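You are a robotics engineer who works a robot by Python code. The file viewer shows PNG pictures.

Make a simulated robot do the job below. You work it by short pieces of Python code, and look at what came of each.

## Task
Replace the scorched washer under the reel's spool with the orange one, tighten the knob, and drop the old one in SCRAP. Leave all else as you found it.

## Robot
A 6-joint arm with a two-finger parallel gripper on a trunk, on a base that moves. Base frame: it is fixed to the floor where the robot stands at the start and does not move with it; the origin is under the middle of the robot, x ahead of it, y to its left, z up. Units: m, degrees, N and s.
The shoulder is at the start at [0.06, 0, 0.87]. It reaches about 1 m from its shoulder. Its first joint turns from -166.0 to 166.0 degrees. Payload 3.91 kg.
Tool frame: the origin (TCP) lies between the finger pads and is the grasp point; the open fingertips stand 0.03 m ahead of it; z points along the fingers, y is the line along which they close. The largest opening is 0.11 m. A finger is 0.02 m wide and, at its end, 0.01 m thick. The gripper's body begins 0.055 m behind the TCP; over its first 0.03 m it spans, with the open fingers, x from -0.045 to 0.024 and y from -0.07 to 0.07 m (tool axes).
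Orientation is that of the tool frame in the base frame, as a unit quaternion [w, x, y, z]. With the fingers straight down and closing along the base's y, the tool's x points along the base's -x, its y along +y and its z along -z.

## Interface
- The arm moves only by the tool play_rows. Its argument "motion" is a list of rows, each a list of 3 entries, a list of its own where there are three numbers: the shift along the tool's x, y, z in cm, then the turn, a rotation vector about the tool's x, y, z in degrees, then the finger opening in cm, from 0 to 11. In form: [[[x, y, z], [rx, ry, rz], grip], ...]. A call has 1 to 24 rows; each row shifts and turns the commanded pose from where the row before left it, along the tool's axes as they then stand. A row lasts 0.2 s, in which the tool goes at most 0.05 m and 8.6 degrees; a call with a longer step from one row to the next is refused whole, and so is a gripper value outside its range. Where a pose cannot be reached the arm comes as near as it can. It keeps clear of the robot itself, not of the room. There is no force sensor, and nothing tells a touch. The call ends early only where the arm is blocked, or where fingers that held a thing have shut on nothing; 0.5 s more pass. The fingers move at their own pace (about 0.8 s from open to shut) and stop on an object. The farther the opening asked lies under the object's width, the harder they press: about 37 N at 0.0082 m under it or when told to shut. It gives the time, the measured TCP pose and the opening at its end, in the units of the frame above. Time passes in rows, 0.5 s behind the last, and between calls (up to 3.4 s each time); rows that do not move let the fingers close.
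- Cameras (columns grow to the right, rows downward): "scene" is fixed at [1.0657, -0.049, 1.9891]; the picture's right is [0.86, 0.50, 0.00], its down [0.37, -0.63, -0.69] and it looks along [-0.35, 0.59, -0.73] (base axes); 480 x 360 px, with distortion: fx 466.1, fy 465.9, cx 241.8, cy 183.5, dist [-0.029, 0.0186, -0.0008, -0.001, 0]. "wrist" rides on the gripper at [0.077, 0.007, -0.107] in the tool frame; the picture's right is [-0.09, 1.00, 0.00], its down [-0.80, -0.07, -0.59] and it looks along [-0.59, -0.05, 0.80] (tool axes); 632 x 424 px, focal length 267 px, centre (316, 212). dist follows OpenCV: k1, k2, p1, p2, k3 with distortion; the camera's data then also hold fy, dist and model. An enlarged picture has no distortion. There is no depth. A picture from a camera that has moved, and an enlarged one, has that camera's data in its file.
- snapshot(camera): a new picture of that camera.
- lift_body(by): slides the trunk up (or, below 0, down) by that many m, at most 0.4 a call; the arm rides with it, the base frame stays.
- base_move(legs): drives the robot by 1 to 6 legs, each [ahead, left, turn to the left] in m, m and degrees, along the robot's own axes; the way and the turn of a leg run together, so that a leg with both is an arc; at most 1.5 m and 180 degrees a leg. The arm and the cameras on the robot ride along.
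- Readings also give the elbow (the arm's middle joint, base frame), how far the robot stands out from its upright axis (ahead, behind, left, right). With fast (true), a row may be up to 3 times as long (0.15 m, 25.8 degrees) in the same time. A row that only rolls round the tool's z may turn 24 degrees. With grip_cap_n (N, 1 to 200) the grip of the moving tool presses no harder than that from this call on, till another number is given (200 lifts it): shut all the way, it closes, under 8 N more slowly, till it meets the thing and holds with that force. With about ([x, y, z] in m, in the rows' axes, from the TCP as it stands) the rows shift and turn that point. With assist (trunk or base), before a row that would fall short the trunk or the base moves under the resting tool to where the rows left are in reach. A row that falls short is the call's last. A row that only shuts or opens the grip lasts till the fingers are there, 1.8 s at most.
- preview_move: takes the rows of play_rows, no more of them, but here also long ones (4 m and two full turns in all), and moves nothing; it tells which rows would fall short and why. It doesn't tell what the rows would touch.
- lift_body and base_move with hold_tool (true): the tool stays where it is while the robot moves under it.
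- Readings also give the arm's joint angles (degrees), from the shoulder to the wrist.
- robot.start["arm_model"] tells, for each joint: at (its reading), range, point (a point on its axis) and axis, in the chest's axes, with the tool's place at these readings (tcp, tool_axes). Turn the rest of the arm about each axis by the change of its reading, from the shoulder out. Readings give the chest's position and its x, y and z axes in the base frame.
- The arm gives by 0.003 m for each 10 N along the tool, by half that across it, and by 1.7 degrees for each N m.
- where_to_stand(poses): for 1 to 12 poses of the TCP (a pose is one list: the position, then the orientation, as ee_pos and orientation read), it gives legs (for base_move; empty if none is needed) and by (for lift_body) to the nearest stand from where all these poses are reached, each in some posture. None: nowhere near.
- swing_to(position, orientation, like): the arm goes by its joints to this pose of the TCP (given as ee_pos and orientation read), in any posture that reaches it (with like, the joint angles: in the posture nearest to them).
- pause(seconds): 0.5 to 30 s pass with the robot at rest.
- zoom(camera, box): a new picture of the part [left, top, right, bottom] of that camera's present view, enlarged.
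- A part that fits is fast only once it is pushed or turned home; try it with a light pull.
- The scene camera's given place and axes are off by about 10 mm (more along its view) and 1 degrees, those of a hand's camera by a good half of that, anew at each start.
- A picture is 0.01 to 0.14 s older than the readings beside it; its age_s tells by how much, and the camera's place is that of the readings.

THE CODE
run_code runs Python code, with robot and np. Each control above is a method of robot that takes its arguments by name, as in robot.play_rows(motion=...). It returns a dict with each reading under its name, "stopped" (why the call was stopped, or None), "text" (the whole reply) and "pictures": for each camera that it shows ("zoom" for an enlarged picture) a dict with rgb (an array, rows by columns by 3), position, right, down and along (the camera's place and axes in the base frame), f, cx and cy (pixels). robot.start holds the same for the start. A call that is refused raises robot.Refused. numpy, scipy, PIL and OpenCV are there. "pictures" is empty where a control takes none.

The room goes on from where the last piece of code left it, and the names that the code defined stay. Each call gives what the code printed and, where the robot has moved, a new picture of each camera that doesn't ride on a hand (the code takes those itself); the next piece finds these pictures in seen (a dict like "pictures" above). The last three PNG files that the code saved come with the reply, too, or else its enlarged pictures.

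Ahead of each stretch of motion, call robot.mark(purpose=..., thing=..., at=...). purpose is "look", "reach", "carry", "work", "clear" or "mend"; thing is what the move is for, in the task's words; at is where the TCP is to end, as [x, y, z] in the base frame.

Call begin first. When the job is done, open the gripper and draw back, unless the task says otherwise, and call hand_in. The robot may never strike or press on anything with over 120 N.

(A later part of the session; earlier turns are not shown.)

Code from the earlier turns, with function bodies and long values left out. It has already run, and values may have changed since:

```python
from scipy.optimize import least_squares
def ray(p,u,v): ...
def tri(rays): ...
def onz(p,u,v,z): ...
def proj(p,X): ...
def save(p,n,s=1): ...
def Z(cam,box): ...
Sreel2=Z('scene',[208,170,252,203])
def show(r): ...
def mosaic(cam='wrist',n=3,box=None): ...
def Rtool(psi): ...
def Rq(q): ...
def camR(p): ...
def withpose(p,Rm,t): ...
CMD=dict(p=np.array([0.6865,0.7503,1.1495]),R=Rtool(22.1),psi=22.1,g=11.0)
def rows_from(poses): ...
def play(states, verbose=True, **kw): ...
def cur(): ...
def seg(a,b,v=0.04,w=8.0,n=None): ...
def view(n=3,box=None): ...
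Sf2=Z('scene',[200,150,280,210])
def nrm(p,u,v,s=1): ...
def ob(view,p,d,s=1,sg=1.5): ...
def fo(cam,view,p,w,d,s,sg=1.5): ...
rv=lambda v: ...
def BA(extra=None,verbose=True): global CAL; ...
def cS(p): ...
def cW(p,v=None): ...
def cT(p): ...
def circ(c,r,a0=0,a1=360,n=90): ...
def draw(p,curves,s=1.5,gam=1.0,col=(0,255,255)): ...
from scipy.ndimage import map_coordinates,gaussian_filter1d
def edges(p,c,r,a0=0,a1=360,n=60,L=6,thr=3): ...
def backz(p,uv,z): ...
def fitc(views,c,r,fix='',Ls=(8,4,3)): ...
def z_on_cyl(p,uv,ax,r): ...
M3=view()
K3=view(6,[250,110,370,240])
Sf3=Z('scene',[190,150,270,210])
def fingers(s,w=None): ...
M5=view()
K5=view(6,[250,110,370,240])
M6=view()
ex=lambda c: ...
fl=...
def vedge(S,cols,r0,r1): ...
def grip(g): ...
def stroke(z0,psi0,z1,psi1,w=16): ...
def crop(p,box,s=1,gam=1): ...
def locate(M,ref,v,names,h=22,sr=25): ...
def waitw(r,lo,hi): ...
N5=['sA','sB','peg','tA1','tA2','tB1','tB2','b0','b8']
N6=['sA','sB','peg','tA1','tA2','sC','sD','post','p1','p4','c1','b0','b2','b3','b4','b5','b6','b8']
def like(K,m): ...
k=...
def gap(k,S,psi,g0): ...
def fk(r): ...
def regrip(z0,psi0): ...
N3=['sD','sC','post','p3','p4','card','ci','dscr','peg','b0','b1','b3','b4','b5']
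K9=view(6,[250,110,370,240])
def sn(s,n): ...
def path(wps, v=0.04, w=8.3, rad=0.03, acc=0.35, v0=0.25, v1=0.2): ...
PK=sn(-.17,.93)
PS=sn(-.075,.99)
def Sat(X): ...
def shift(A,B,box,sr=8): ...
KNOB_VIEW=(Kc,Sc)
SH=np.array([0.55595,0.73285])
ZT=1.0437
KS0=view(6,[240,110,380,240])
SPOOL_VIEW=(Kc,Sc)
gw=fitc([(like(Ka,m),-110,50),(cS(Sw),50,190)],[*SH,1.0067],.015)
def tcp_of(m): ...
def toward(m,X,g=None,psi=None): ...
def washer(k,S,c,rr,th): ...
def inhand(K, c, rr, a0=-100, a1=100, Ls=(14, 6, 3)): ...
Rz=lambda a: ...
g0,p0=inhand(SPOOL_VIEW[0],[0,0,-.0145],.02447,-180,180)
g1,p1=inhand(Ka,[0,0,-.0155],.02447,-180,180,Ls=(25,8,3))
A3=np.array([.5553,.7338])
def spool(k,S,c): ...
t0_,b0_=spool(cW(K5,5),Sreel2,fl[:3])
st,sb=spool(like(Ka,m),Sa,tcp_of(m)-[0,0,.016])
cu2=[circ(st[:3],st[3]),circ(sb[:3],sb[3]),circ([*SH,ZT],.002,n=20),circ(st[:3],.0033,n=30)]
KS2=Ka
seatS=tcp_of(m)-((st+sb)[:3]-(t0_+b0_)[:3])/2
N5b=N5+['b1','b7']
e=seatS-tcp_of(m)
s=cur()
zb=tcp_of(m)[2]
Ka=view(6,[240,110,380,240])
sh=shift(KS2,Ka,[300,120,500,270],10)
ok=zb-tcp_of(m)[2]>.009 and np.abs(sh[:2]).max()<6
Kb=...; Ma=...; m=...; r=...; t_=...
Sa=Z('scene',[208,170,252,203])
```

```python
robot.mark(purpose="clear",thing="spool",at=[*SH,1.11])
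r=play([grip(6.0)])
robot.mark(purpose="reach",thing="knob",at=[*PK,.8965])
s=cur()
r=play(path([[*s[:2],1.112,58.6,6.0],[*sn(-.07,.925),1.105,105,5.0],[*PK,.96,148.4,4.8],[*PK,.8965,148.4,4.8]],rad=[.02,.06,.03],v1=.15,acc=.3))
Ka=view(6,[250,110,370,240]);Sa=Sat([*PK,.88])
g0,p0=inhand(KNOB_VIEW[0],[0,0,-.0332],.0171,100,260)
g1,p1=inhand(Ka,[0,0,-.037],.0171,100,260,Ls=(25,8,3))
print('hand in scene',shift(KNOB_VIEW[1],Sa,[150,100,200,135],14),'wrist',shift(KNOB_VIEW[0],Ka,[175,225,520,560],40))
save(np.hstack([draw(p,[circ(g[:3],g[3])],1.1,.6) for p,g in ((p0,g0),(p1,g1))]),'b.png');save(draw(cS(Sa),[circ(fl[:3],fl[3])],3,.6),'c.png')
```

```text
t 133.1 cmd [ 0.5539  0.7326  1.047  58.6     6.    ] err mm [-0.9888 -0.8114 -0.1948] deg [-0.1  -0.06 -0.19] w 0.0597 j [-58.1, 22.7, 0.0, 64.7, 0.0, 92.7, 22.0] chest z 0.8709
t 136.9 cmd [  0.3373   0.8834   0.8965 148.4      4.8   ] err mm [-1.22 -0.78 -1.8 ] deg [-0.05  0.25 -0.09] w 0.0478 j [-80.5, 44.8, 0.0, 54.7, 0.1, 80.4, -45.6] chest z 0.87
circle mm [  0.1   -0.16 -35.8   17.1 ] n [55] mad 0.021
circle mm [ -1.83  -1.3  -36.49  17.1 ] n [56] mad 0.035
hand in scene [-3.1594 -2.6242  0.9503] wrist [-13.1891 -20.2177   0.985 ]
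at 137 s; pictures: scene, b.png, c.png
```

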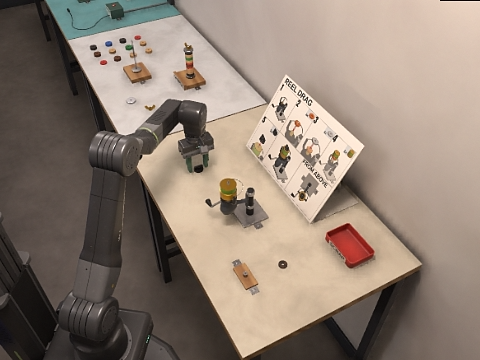

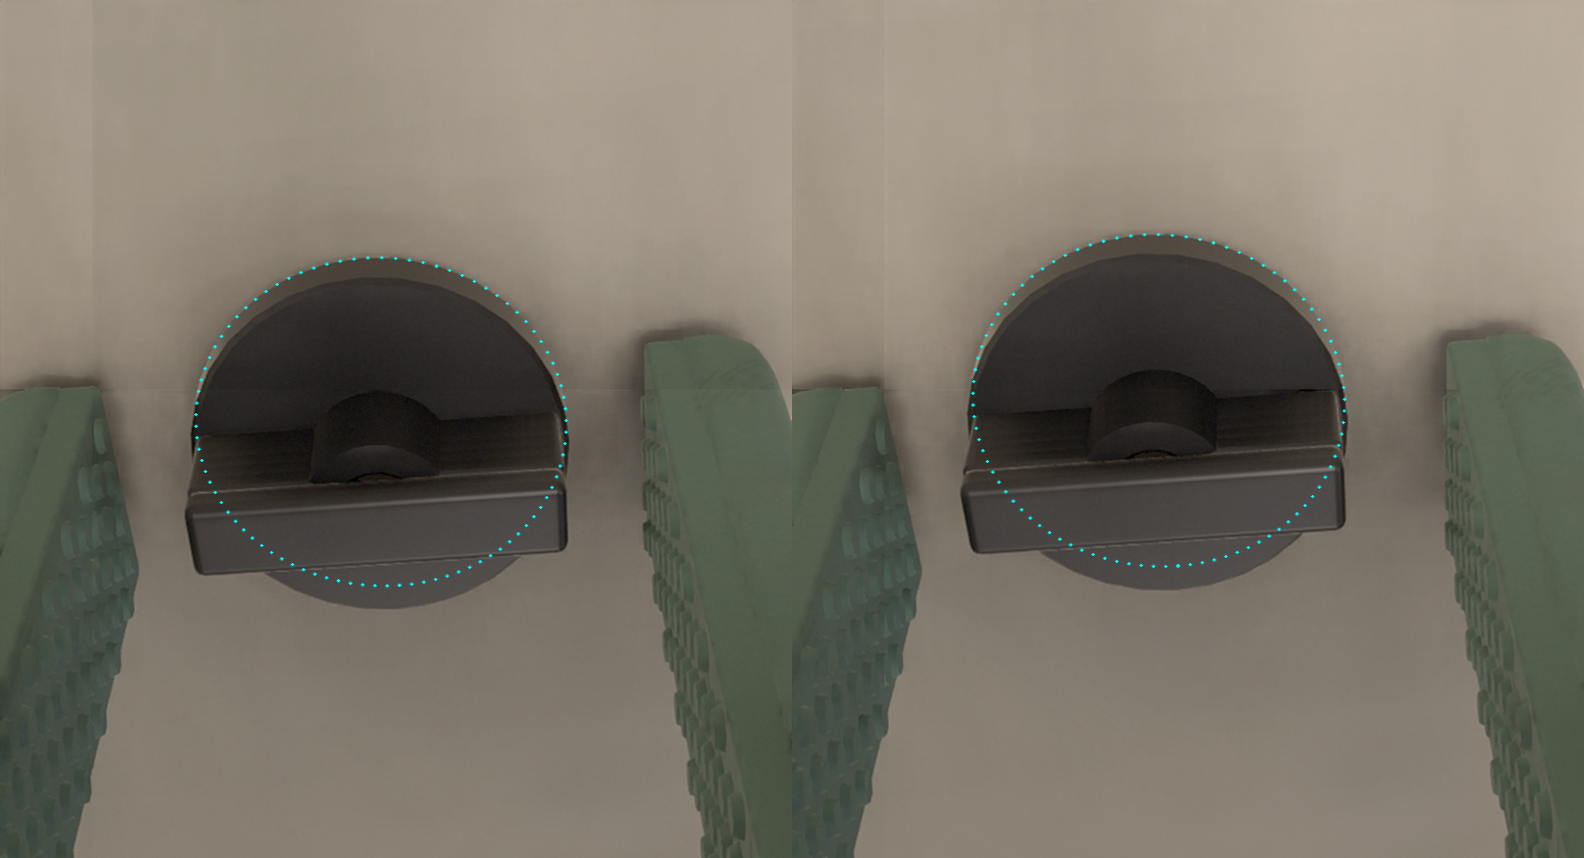

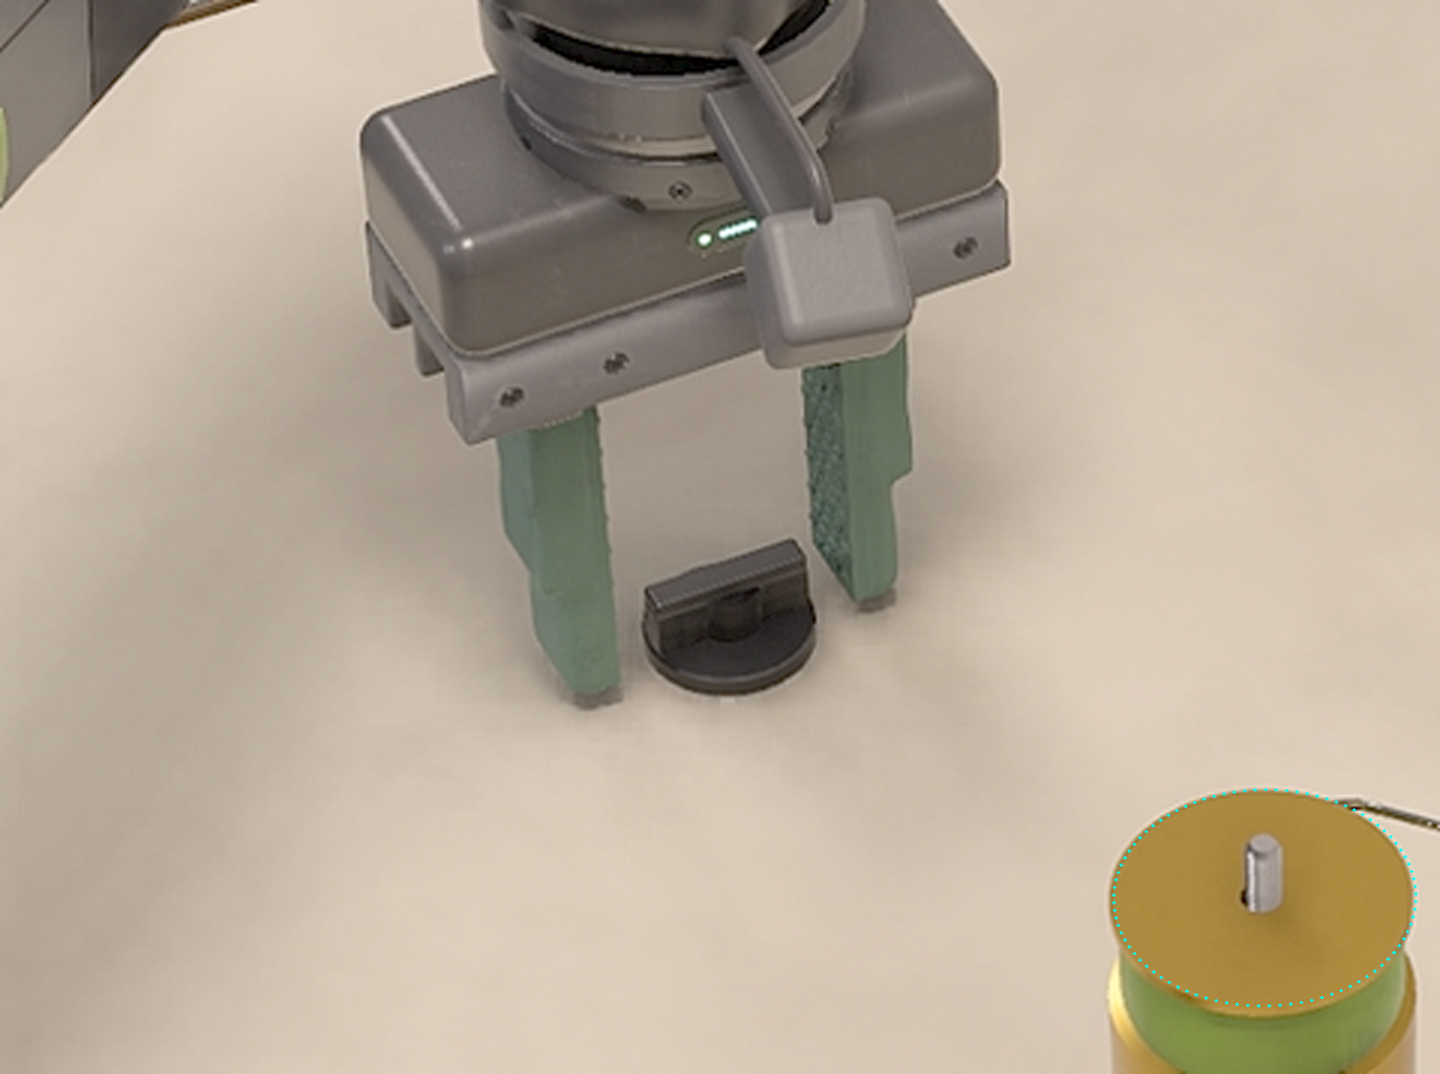

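```python
t_=cur();t_[:3]+=Rz(148.4)@[-.0026,-.00125,.0025];t_[4]=4.2
r=play([t_])
Ka=view(6,[250,110,370,240]);Sa=Sat([*PK,.88])
a=shift(KNOB_VIEW[1],Sa,[150,100,200,135],14);b=shift(KNOB_VIEW[0],Ka,[175,225,520,560],40)
X0=np.array([*PK,.96]);Js=np.array([proj(cS(Sa),X0+Rz(148.4)@d)-proj(cS(Sa),X0) for d in np.eye(3)*1e-3]).T
X1=np.array([0,0,-.027]);Jw=np.array([proj(p0,X1-d)-proj(p0,X1) for d in np.eye(3)*1e-3]).T
d=np.linalg.lstsq(np.r_[Js,Jw/3],np.r_[a[:2],b[:2]/3],rcond=None)[0];kk=np.array([-.85,-.1,-33.3])-d;print(a,b,d,'knob in hand',kk)
assert abs(kk[0])<1.3 and abs(kk[1])<2
r=play([grip(0)]);assert .029<r['width']<.034
robot.mark(purpose="carry",thing="knob",at=[*SH,1.072])
s=cur();A3=np.array([.5548,.7334])
r=play(path([[*s[:2],.97,148.4,0],[*sn(-.06,.925),1.122,200,0],[*A3,1.122,246,0],[*A3,1.089,246,0]],rad=[.03,.05,.016],v0=.15,v1=.15,acc=.3))
Ma=view();Ka=view(6,[250,110,370,240]);Sa=Z('scene',[213,166,245,190])
m=locate(Ma,M6,6,N6);k=like(Ka,m)
kb=fitc([(k,-10,140),(cS(Sa),-150,-75)],tcp_of(m)+Rz(246)@kk*1e-3,.0171,fix='r',Ls=(12,6,3))
cu2=[circ(kb[:3],kb[3]),circ(kb[:3]+[0,0,.0039],kb[3]),circ([*SH,ZT],.002,n=20)]
save(draw(k,cu2,1.5,.6),'b.png');save(draw(cS(Sa),cu2,3,.6),'c.png')
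```

```text
t 137.7 cmd [  0.3402   0.8831   0.899  148.4      4.2   ] err mm [-0.9895 -1.7823 -0.3   ] deg [-0.08  0.14 -0.09] w 0.0419 j [-80.2, 44.6, 0.0, 54.4, 0.1, 80.9, -45.9] chest z 0.87
[ 1.4774 -5.7018  0.9576] [11.9778 -8.0113  0.9559] [-2.4163 -0.6927  5.7236] knob in hand [  1.5663   0.5927 -39.0236]
Traceback (most recent call last):
  File "code56", line 8, in <module>
    assert abs(kk[0])<1.3 and abs(kk[1])<2
           ^^^^^^^^^^^^^^^^^^^^^^^^^^^^^^^
AssertionError
at 138 s; pictures: scene, 794_zoom.png, 795_zoom.png, 796_zoom.png
```

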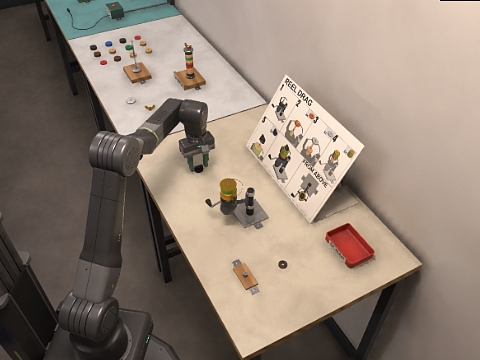

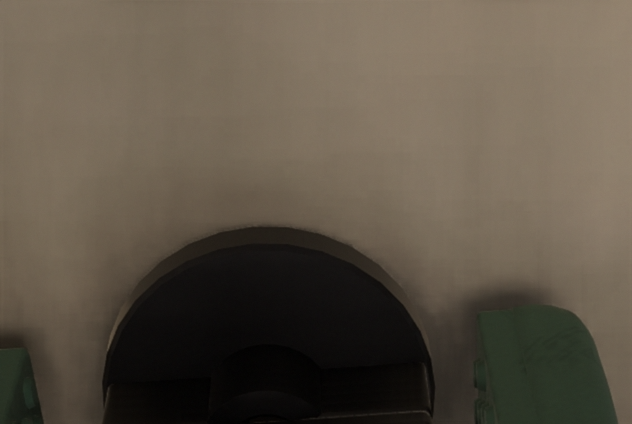

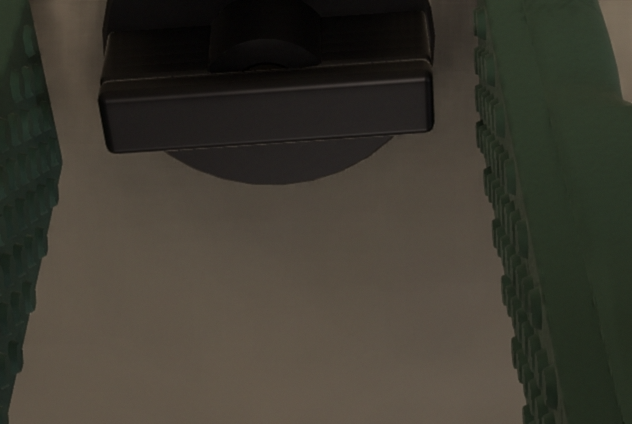

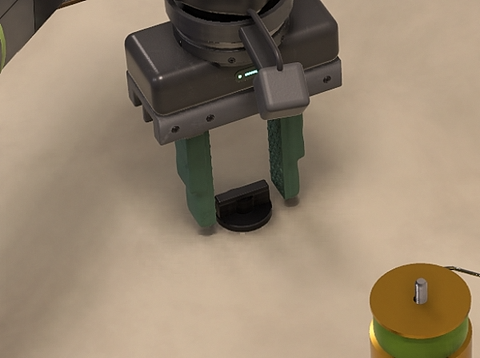

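```python
def knobfit(K,c):
    p=withpose(K,Rtool(0)@CAL['Rc'],Rtool(0)@CAL['tc']);x=np.array(c,float)
    for L in (14,6,3):
        e1=edges(p,x,.0171,110,250,L=L);e2=edges(p,x+[0,0,.0039],.0171,-35,35,L=L)
        res=lambda y:np.r_[np.linalg.norm(backz(p,e1,y[2])[:,:2]-y[:2],axis=1)-.0171,np.linalg.norm(backz(p,e2,y[2]+.0039)[:,:2]-y[:2],axis=1)-.0171]*1e3
        s=least_squares(res,x,x_scale=1e-3,loss='cauchy',f_scale=.1);x=s.x
    print((x*1e3).round(2),len(e1),len(e2),np.median(abs(s.fun)).round(3));return x
k9=knobfit(K9,[-.0008,0,-.037]);k0=knobfit(KNOB_VIEW[0],[-.0008,0,-.0333]);k1=knobfit(Ka,[.0005,.0008,-.037])
save(np.hstack([draw(k,[],1.1,.6) for k in (K9,Ka)]),'b.png')
```

```text
[ -0.27  -0.14 -38.37] 60 60 0.028
[ -0.06  -0.14 -35.43] 55 60 0.026
[  1.27   0.53 -39.95] 57 60 0.026
at 138 s; pictures: b.png
```

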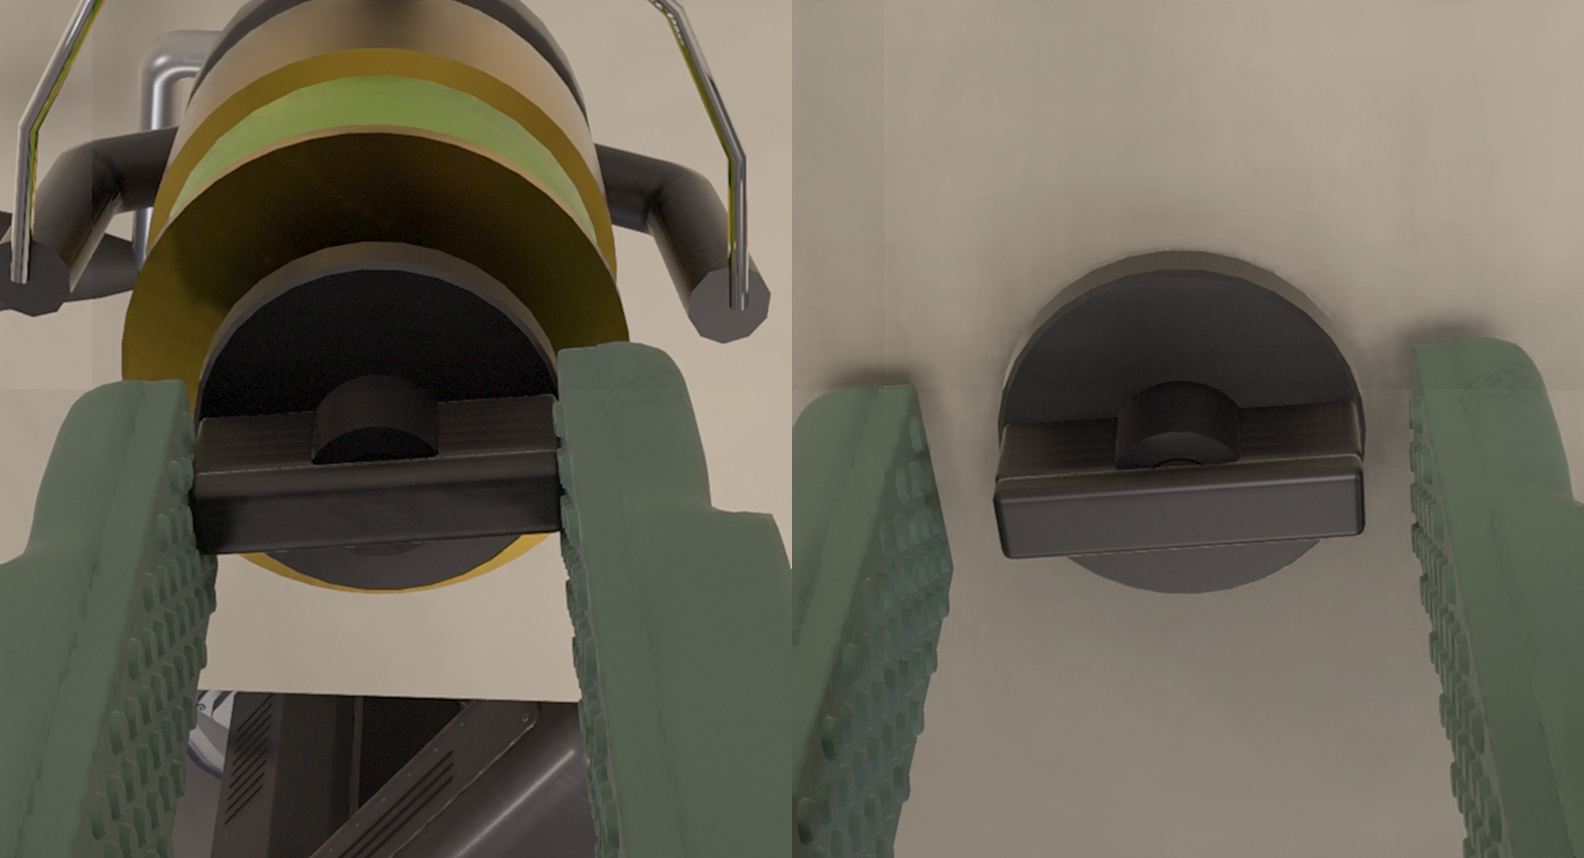

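```python
t_=cur();t_[:3]+=Rz(148.4)@[.0004,.0004,-.0008];t_[4]=3.9
r=play([t_,np.r_[t_[:4],0]]);assert .029<r['width']<.034
robot.mark(purpose="carry",thing="knob",at=[*SH,1.072])
s=cur();A3=np.array([.5548,.7334])
r=play(path([[*s[:2],.97,148.4,0],[*sn(-.06,.925),1.122,200,0],[*A3,1.122,246,0],[*A3,1.090,246,0]],rad=[.03,.05,.016],v0=.15,v1=.15,acc=.3))
Ma=view();Ka=view(6,[250,110,370,240]);Sa=Z('scene',[213,166,245,190])
m=locate(Ma,M6,6,N6);k=like(Ka,m)
kk=knobfit(Ka,[.0005,0,-.039])-[.00056,-.00009,-.0014]
kb=fitc([(k,-10,140),(cS(Sa),-150,-75)],tcp_of(m)+Rz(246)@kk,.0171,fix='r',Ls=(8,5,3))
print('in hand',kk,Rz(-246)@(kb[:3]-tcp_of(m)))
cu2=[circ(kb[:3],kb[3]),circ(kb[:3]+[0,0,.0039],kb[3]),circ([*SH,ZT],.002,n=20)]
save(draw(k,cu2,1.5,.6),'b.png');save(draw(cS(Sa),cu2,3,.6),'c.png')
```

```text
t 138.5 cmd [  0.3396   0.883    0.8982 148.4      0.    ] err mm [-0.9392 -2.1512  0.2   ] deg [-0.11  0.03  0.02] w 0.0311 j [-80.3, 44.6, 0.0, 54.5, 0.1, 81.0, -45.9] chest z 0.87
t 142.7 cmd [  0.5548   0.7334   1.09   246.       0.    ] err mm [ 0.  -0.8  0.6] deg [-0.25 -0.03 -0.24] w 0.0311 j [-58.1, 22.8, 0.0, 57.5, -0.1, 99.8, -165.5] chest z 0.8699
located n 16 rms 2.005747859188896 rot [-0.1855 -0.1782 -0.1874] d mm [ 0.6759  0.4288 -0.506 ] tcp [0.5555 0.7338 1.0895]
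[  0.79  -0.15 -39.05] 60 60 0.028
circle mm [ 555.43  733.6  1052.06   17.1 ] n [59, 60] mad 0.085
in hand [ 0.0002 -0.0001 -0.0376] [ 0.0002  0.0001 -0.0374]
at 143 s; pictures: scene, b.png, c.png
```

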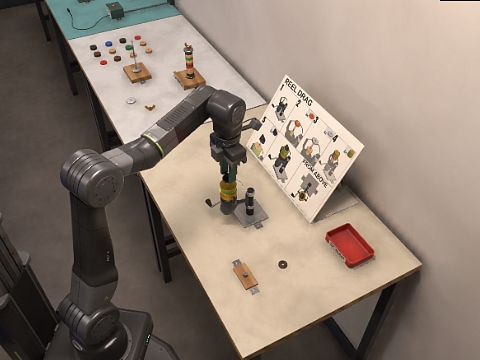

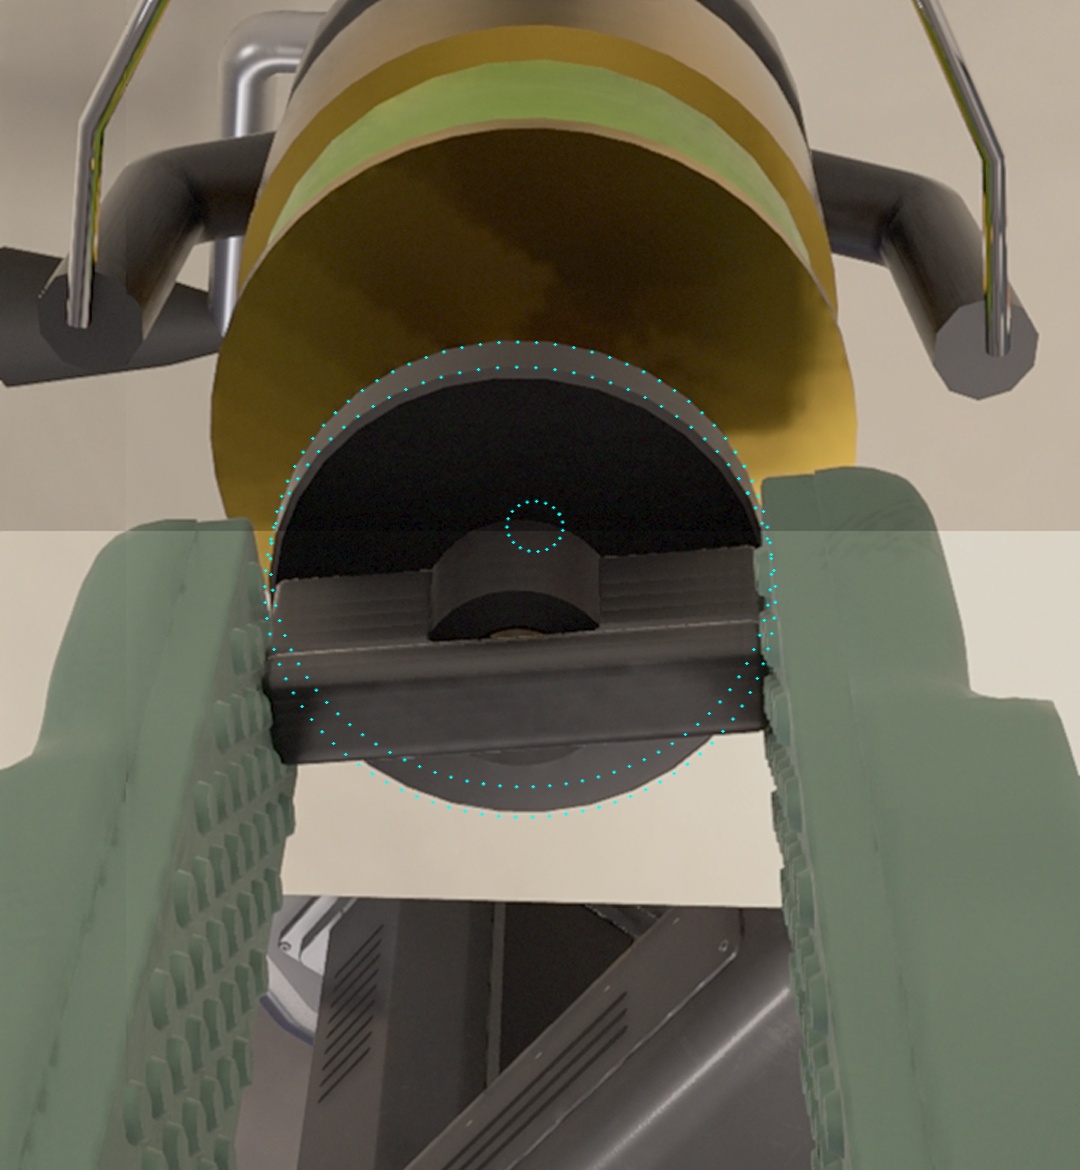

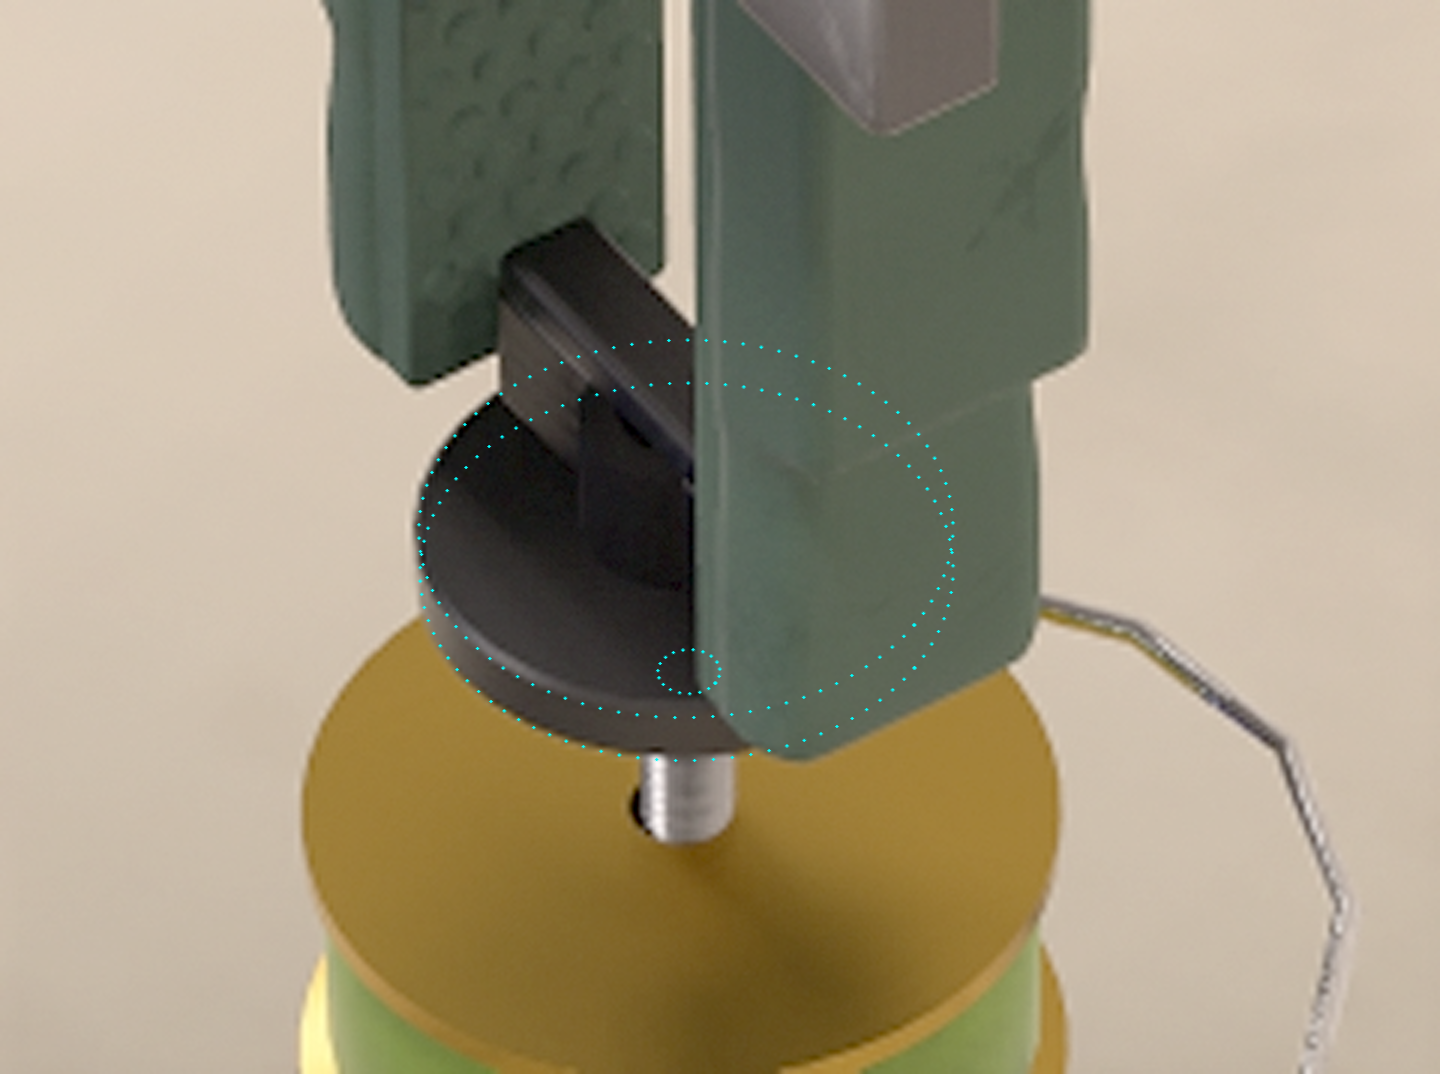

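```python
KK=Ka;offK=kb[:3]-tcp_of(m)+[-.0002,0,0]
r=play([toward(m,np.array([*SH,ZT+.003])-offK)])
Ma=view();m=locate(Ma,M6,6,N6);e=np.array([*SH,1.0353])-(tcp_of(m)+offK);print('e',e*1e3)
assert np.linalg.norm(e[:2])<.0011
s=cur();s[:3]+=[e[0]*.7,e[1]*.7,e[2]-.0015]
r=play(path([s],v=.004))
Ma=view();Ka=view(6,[250,110,370,240]);m=locate(Ma,M6,6,N6);Sa=Z('scene',[190,150,270,210])
print('slip',shift(KK,Ka,[230,330,480,500],10),'knob',tcp_of(m)+offK)
print('gap',gap(like(Ka,m),Sa,246,(tcp_of(m)+offK)[2]-1.031))
save(draw(Ka,[],1.2,.6),'b.png');save(crop(Sa,[165,150,295,260],6,.55),'c.png')
```

```text
t 143.4 cmd [  0.5555   0.7326   1.0846 246.       0.    ] err mm [ 0.2814 -0.5494  0.2581] deg [-0.25 -0.03 -0.24] w 0.0311 j [-57.9, 22.7, 0.0, 58.6, -0.1, 98.8, -165.6] chest z 0.8699
located n 15 rms 1.301452974586666 rot [-0.1982 -0.1598 -0.1821] d mm [ 0.9408  0.6625 -1.1989] tcp [0.5565 0.7333 1.0834]
e [ -0.2649  -0.2337 -10.7071]
t 144.8 cmd [  0.5553   0.7325   1.0724 246.       0.    ] err mm [ 0.0668 -0.8858  3.0652] deg [-0.1  -0.06 -0.24] w 0.0311 j [-57.9, 22.7, 0.0, 60.3, 0.0, 97.0, -165.6] chest z 0.87
located n 15 rms 0.5384805018035052 rot [-0.1225 -0.201  -0.1644] d mm [0.4951 0.7204 0.7354] tcp [0.5558 0.7332 1.0732]
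slip [-0.103  -0.9143  0.9791] knob [0.5556 0.733  1.0357]
circle mm [ 555.82  733.   1035.39   17.1 ] n [60, 60] mad 0.019
circle mm [ 555.42  732.82 1030.72   24.47] n [60, 60] mad 0.048
gap 0.0046755291780749
at 145 s; pictures: scene, b.png, c.png
```

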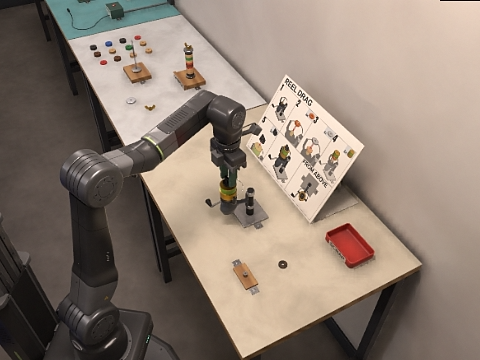

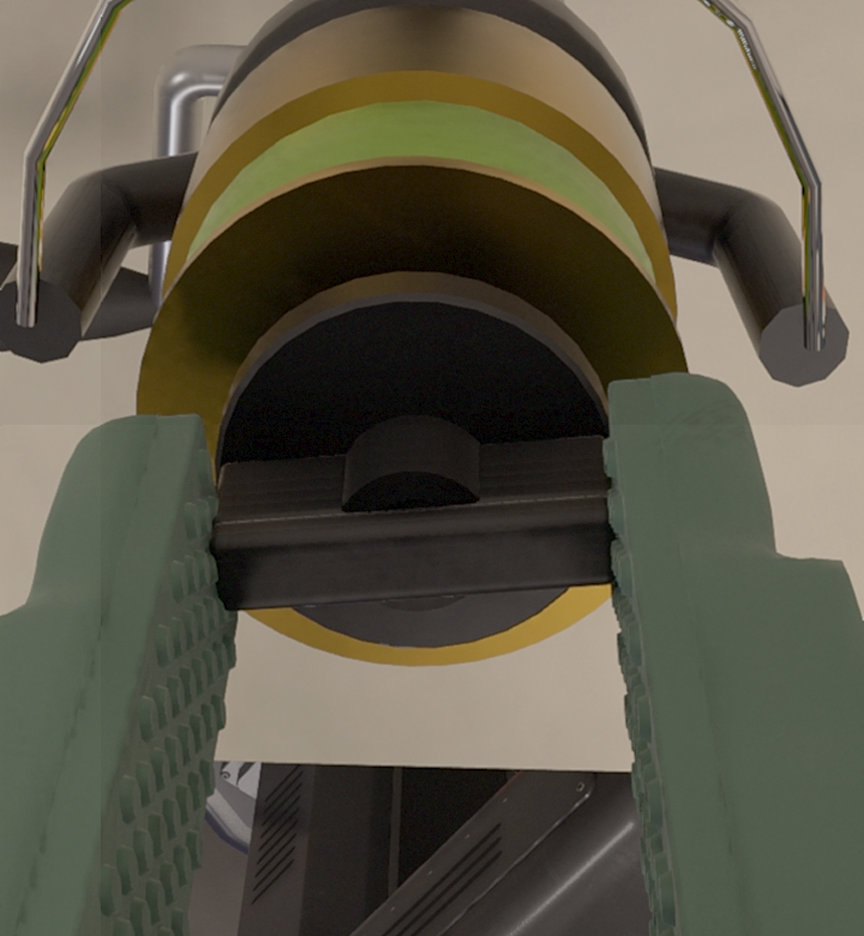

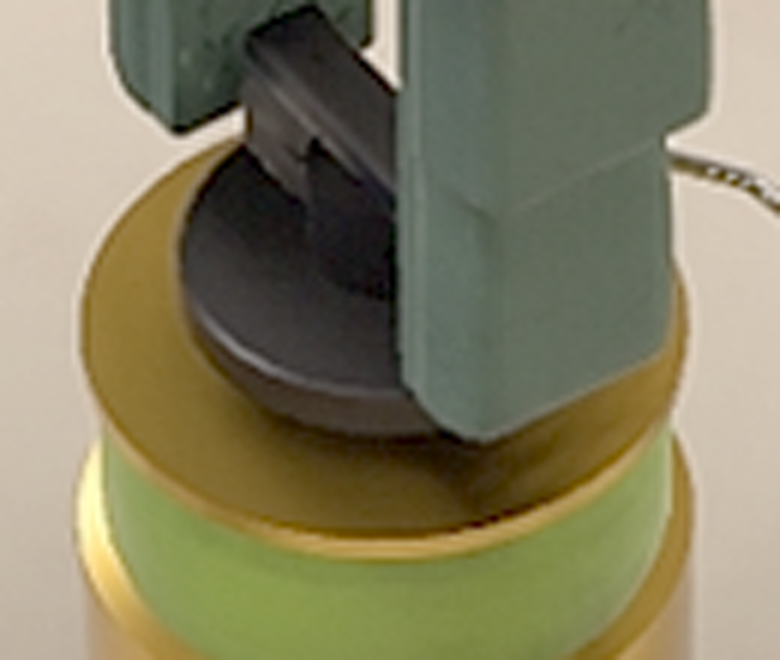

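```python
AX=cur()[:2]+[.0001,0]
robot.mark(purpose="work",thing="knob",at=[*AX,1.071])
r=play(seg(cur(),[*AX,1.0709,-24,0],w=15))
def meas(g0):
    global Ma,Ka,Sa,m,kb
    Ma=view();Ka=view(6,[250,110,370,240]);m=locate(Ma,M3,3,N3);Sa=Z('scene',[190,150,270,210]);k=like(Ka,m);psi=CMD['psi']
    kb=fitc([(k,psi+125,psi+235),(cS(Sa),-80,0)],[.5559,.7329,1.031+g0],.0171,fix='r',Ls=(8,4,3))
    b=fitc([(k,psi+110,psi+250),(cS(Sa),-80,30)],fl[:3],fl[3],fix='r',Ls=(6,4,3))
    print('gap mm',(kb[2]-b[2])*1e3,'tcp over knob',(tcp_of(m)-kb[:3])*1e3)
    save(draw(k,[circ(kb[:3],kb[3]),circ(b[:3],b[3])],1.2,.6),'b.png');save(crop(Sa,[165,150,295,260],6,.55),'c.png')
meas(.0037);screwed=270
```

```text
t 149.0 cmd [  0.5554   0.7325   1.0709 -24.       0.    ] err mm [ 0.1668 -1.1858  3.5   ] deg [-0.14 -0.09  0.23] w 0.0311 j [-58.0, 22.5, 0.0, 60.6, -0.1, 96.8, 104.0] chest z 0.8699
located n 10 rms 2.2896062482100787 rot [ 0.0389 -0.0501  0.3208] d mm [0.3261 0.5543 2.621 ] tcp [0.5558 0.733  1.0735]
circle mm [ 556.14  732.8  1035.18   17.1 ] n [60, 59] mad 0.025
circle mm [ 555.73  732.67 1031.09   24.47] n [60, 60] mad 0.024
gap mm 4.084651182937327 tcp over knob [-0.3807  0.2404 38.3415]
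at 149 s; pictures: scene, b.png, c.png
```

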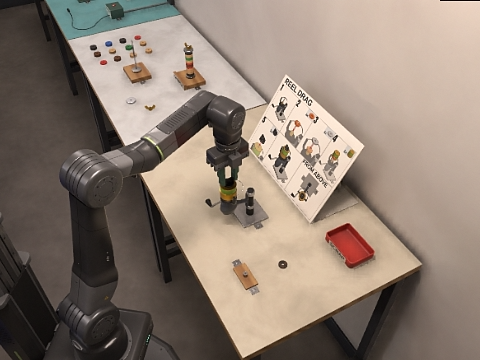

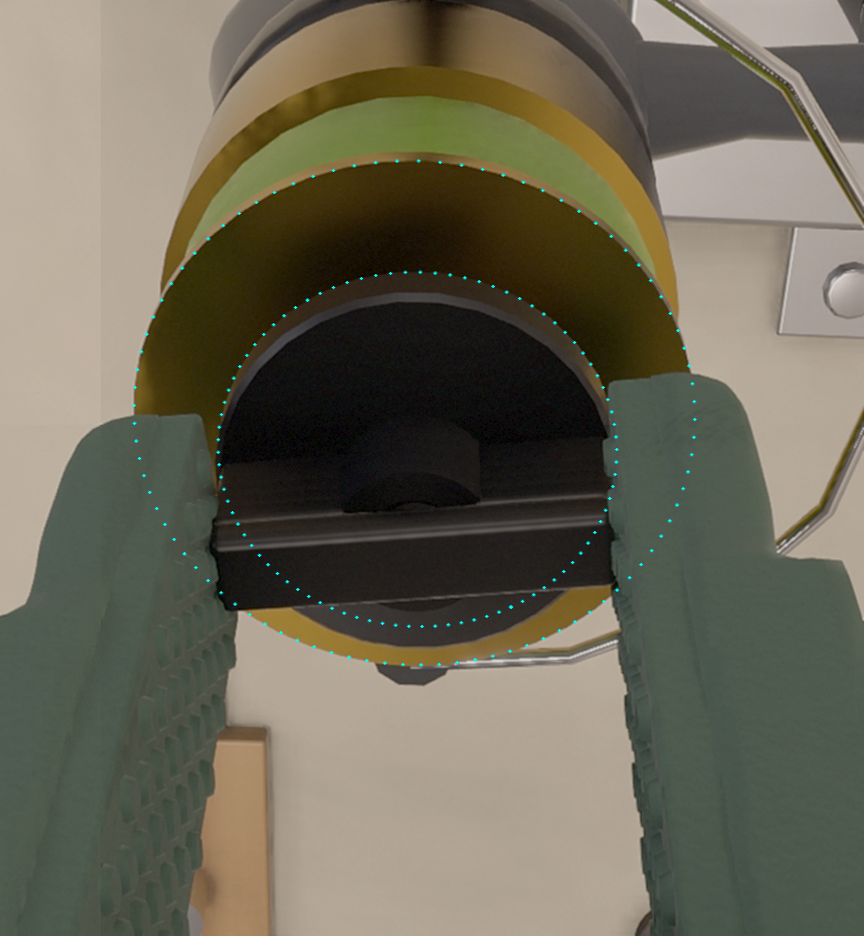

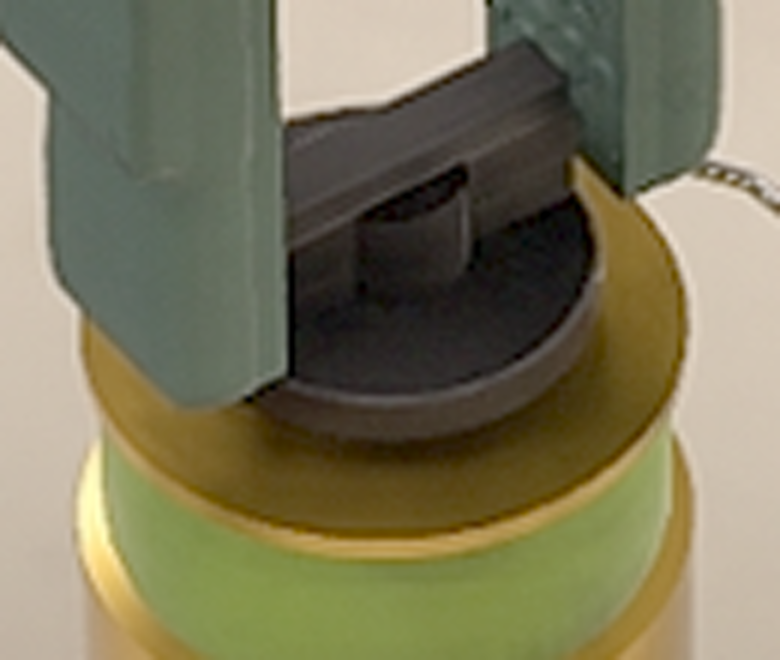

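```python
def regrip(z0,psi0,lo=.009,hi=.034):
    u=cur();u[2]=z0;a=u.copy();a[4]=4.3;b=np.array([*AX,z0,psi0,4.3]);c_=b.copy();c_[4]=0
    r=play([u,a]+seg(a,b,w=22)+[c_]);assert lo<r['width']<hi
    return r
robot.mark(purpose="work",thing="knob",at=[*AX,1.0715])
regrip(1.0738,246,hi=.014)
r=play(seg(cur(),[*AX,1.0715,-24,0],w=18));screwed+=270
meas(.0033)
```

```text
t 153.8 cmd [  0.5554   0.7325   1.0738 246.       0.    ] err mm [ 0.4668 -1.0858  0.8   ] deg [0.03 0.16 0.17] w 0.0114 j [-57.9, 22.5, 0.0, 60.5, 0.1, 96.8, -166.0] chest z 0.8699
t 157.4 cmd [  0.5554   0.7325   1.0715 -24.       0.    ] err mm [ 0.2668 -1.1858  2.4   ] deg [-0.02 -0.11 -0.37] w 0.0114 j [-57.9, 22.6, 0.0, 60.6, 0.1, 96.8, 104.6] chest z 0.8699
located n 10 rms 0.43253303573785556 rot [ 0.035   0.0738 -0.3764] d mm [0.323  0.6245 1.2957] tcp [0.5558 0.7331 1.0728]
circle mm [ 556.1   732.91 1034.29   17.1 ] n [54, 57] mad 0.052
circle mm [ 555.67  732.75 1030.99   24.47] n [60, 60] mad 0.019
gap mm 3.290469647662775 tcp over knob [-0.3453  0.202  38.5106]
at 157 s; pictures: scene, b.png, c.png
```

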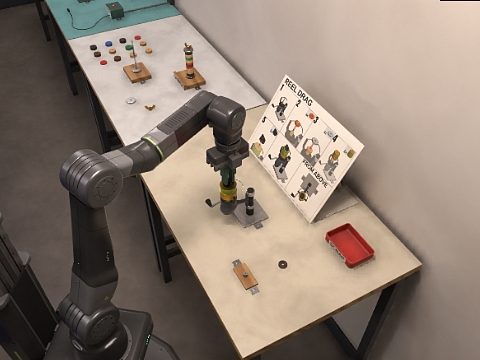

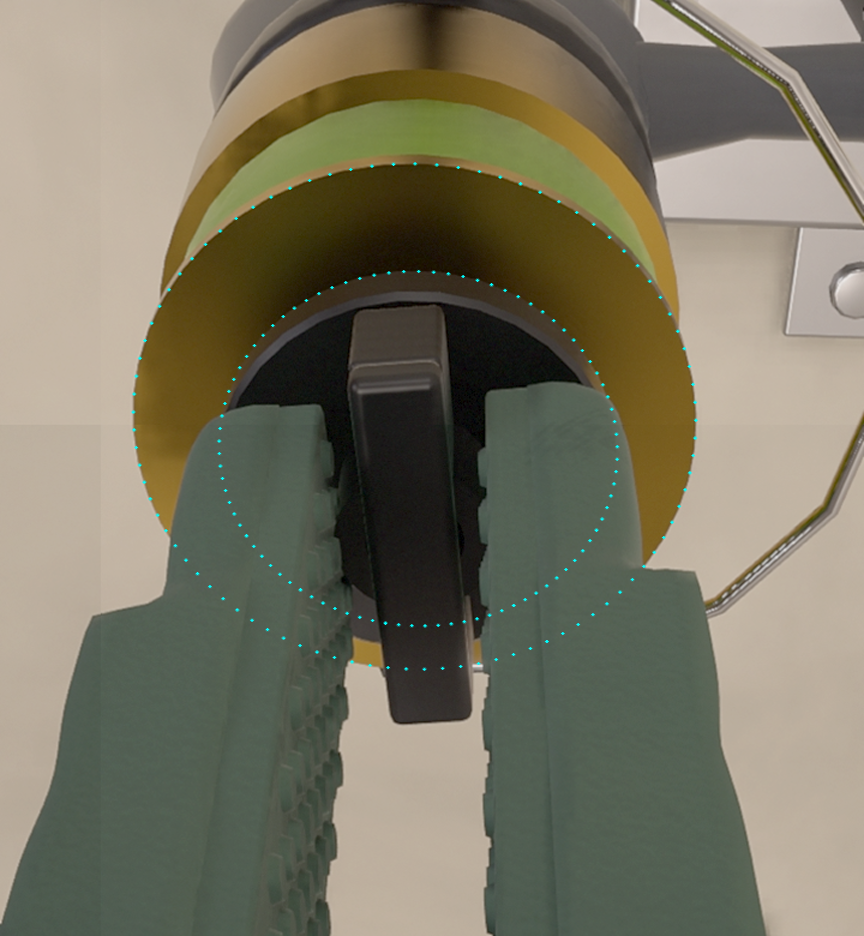

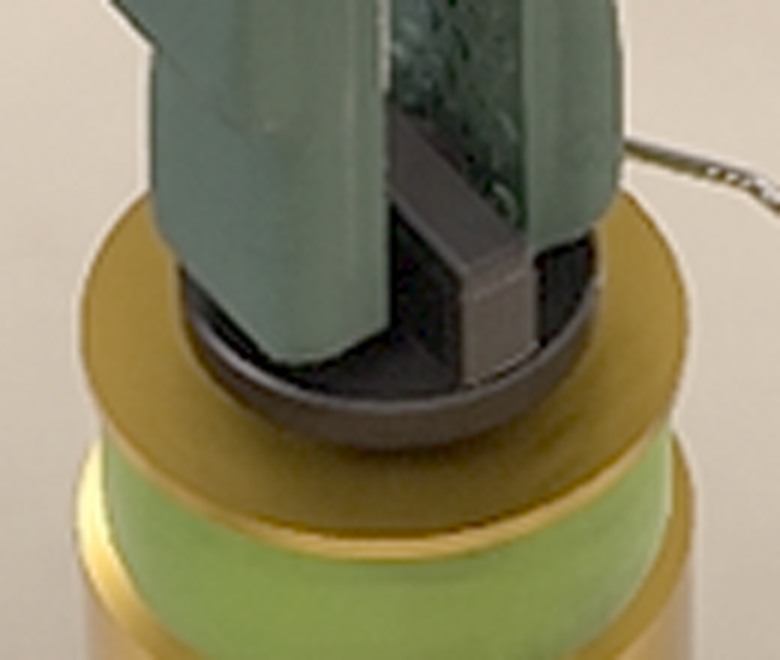

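```python
k=cW(K3,3)
kb0=fitc([(k,-31.6+125,-31.6+235),(cS(Sf3),-80,0)],[.5559,.7329,1.0316],.0171,fix='r',Ls=(8,4,3));b0=fitc([(k,-31.6+110,-31.6+250),(cS(Sf3),-80,30)],fl[:3],fl[3],fix='r',Ls=(6,4,3))
print('gap as found',kb0[2]-b0[2])
for i in range(3):
    z0=1.0725-.00075*i
    robot.mark(purpose="work",thing="knob",at=[*AX,z0-.001])
    regrip(z0,246)
    r=play(seg(cur(),[*AX,z0-.001,-24,0],w=18));screwed+=270
    ge=.00329-.00075*(i+1);meas(ge)
    if abs(kb[2]-1.031-ge)>.0004: break
```

```text
circle mm [ 556.14  732.84 1031.7    17.1 ] n [60, 60] mad 0.02
circle mm [ 556.08  732.88 1031.12   24.47] n [60, 60] mad 0.013
gap as found 0.0005752570514112598
t 162.2 cmd [  0.5554   0.7325   1.0725 246.       0.    ] err mm [-0.8332 -1.0858 -1.4   ] deg [-0.1  -0.06  0.08] w 0.0311 j [-58.0, 22.6, 0.0, 61.1, -0.1, 96.5, -165.7] chest z 0.8699
t 165.9 cmd [  0.5554   0.7325   1.0715 -24.       0.    ] err mm [ 0.5668 -0.1858 -2.2   ] deg [ 0.2  -0.16 -0.49] w 0.0311 j [-57.9, 22.4, 0.0, 61.4, -0.1, 95.9, 104.7] chest z 0.8699
located n 9 rms 1.0531603596418477 rot [ 0.245  -0.0645 -0.5007] d mm [ 1.2634  0.0783 -1.7655] tcp [0.5567 0.7326 1.0697]
circle mm [ 556.76  732.45 1031.81   17.1 ] n [60, 48] mad 0.031
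circle mm [ 555.7   732.7  1031.06   24.47] n [60, 60] mad 0.017
gap mm 0.7531534527482897 tcp over knob [-0.0614  0.1176 37.9244]
at 166 s; pictures: scene, b.png, c.png
```

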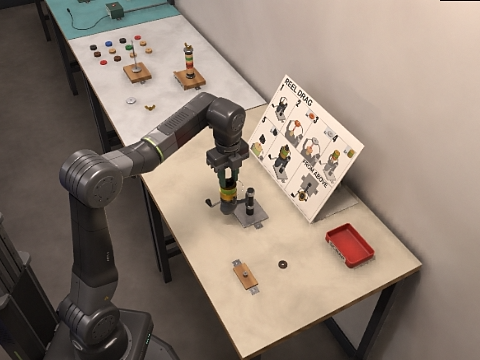

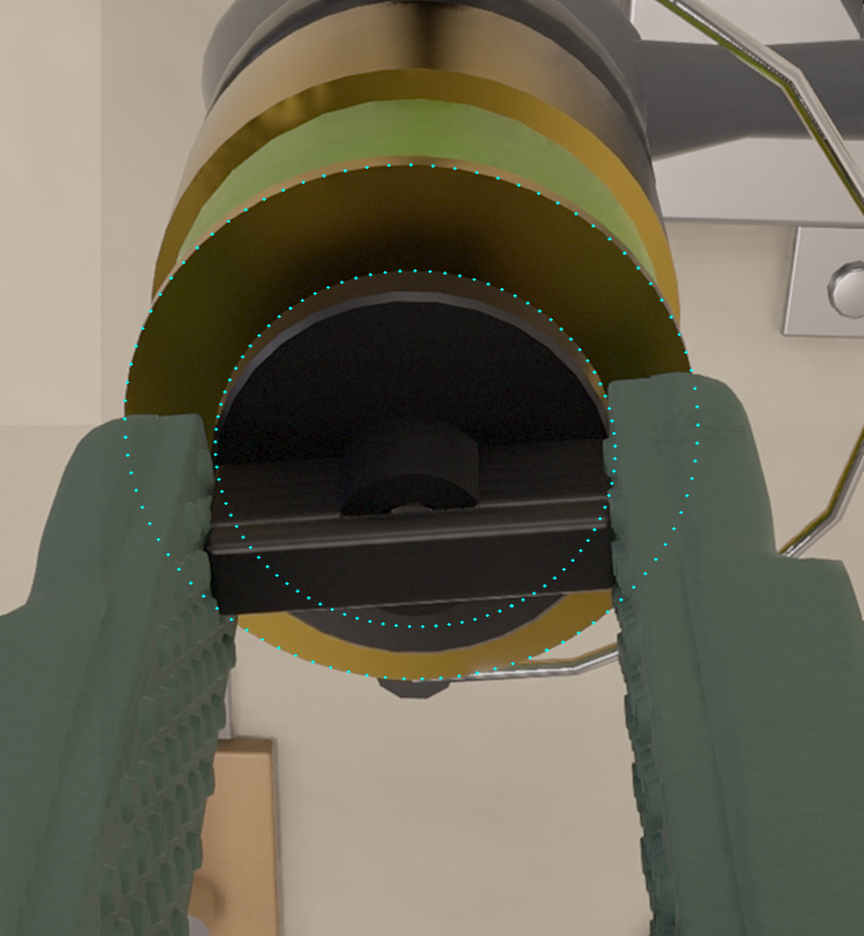

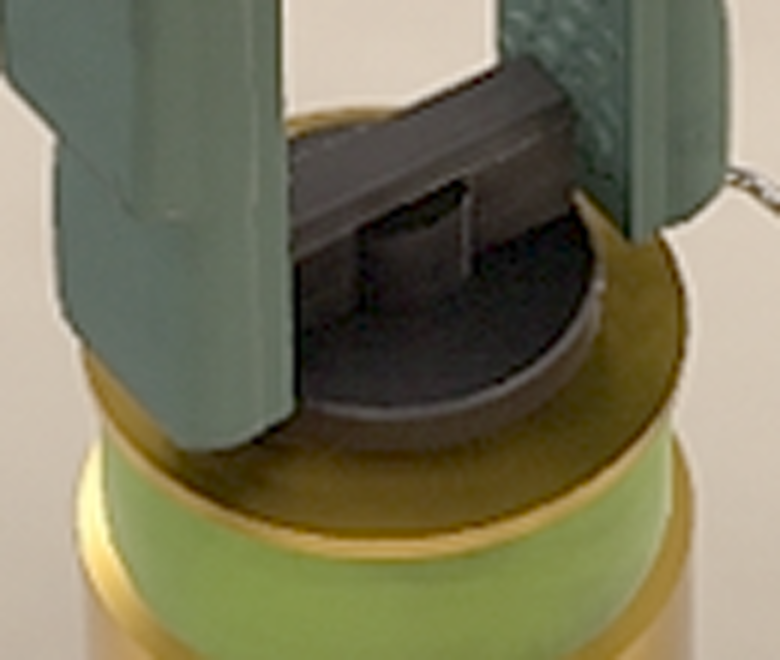

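```python
def knobz(S,a0=-75,a1=-48):
    p=cS(S);zs=np.arange(1.033,1.043,.00005);g=S['rgb'][...,2].astype(float)
    v=[]
    for z in zs:
        uv=proj(p,circ([*SH,z],.0167,a0,a1,20))-.5;v.append(map_coordinates(g,[uv[:,1],uv[:,0]],order=3).mean())
    v=np.array(v);v=gaussian_filter1d(v,6)-gaussian_filter1d(v,24)
    return zs[v.argmax()]*1e3
print('as found',knobz(Sf3),knobz(Sf2),'now',knobz(Sa))
fitc([(like(Ka,m),101,211)],[.5561,.73285,1.0335],.0171,fix='xyr',Ls=(8,4,3))
save(np.hstack([crop(S,[165,150,295,260],6,.55) for S in (Sf3,Sa)]),'c.png')
```

```text
as found 1035.8500000000058 1035.900000000006 now 1037.5500000000095
circle mm [ 556.1   732.85 1033.71   17.1 ] n [60] mad 0.025
at 166 s; pictures: c.png
```

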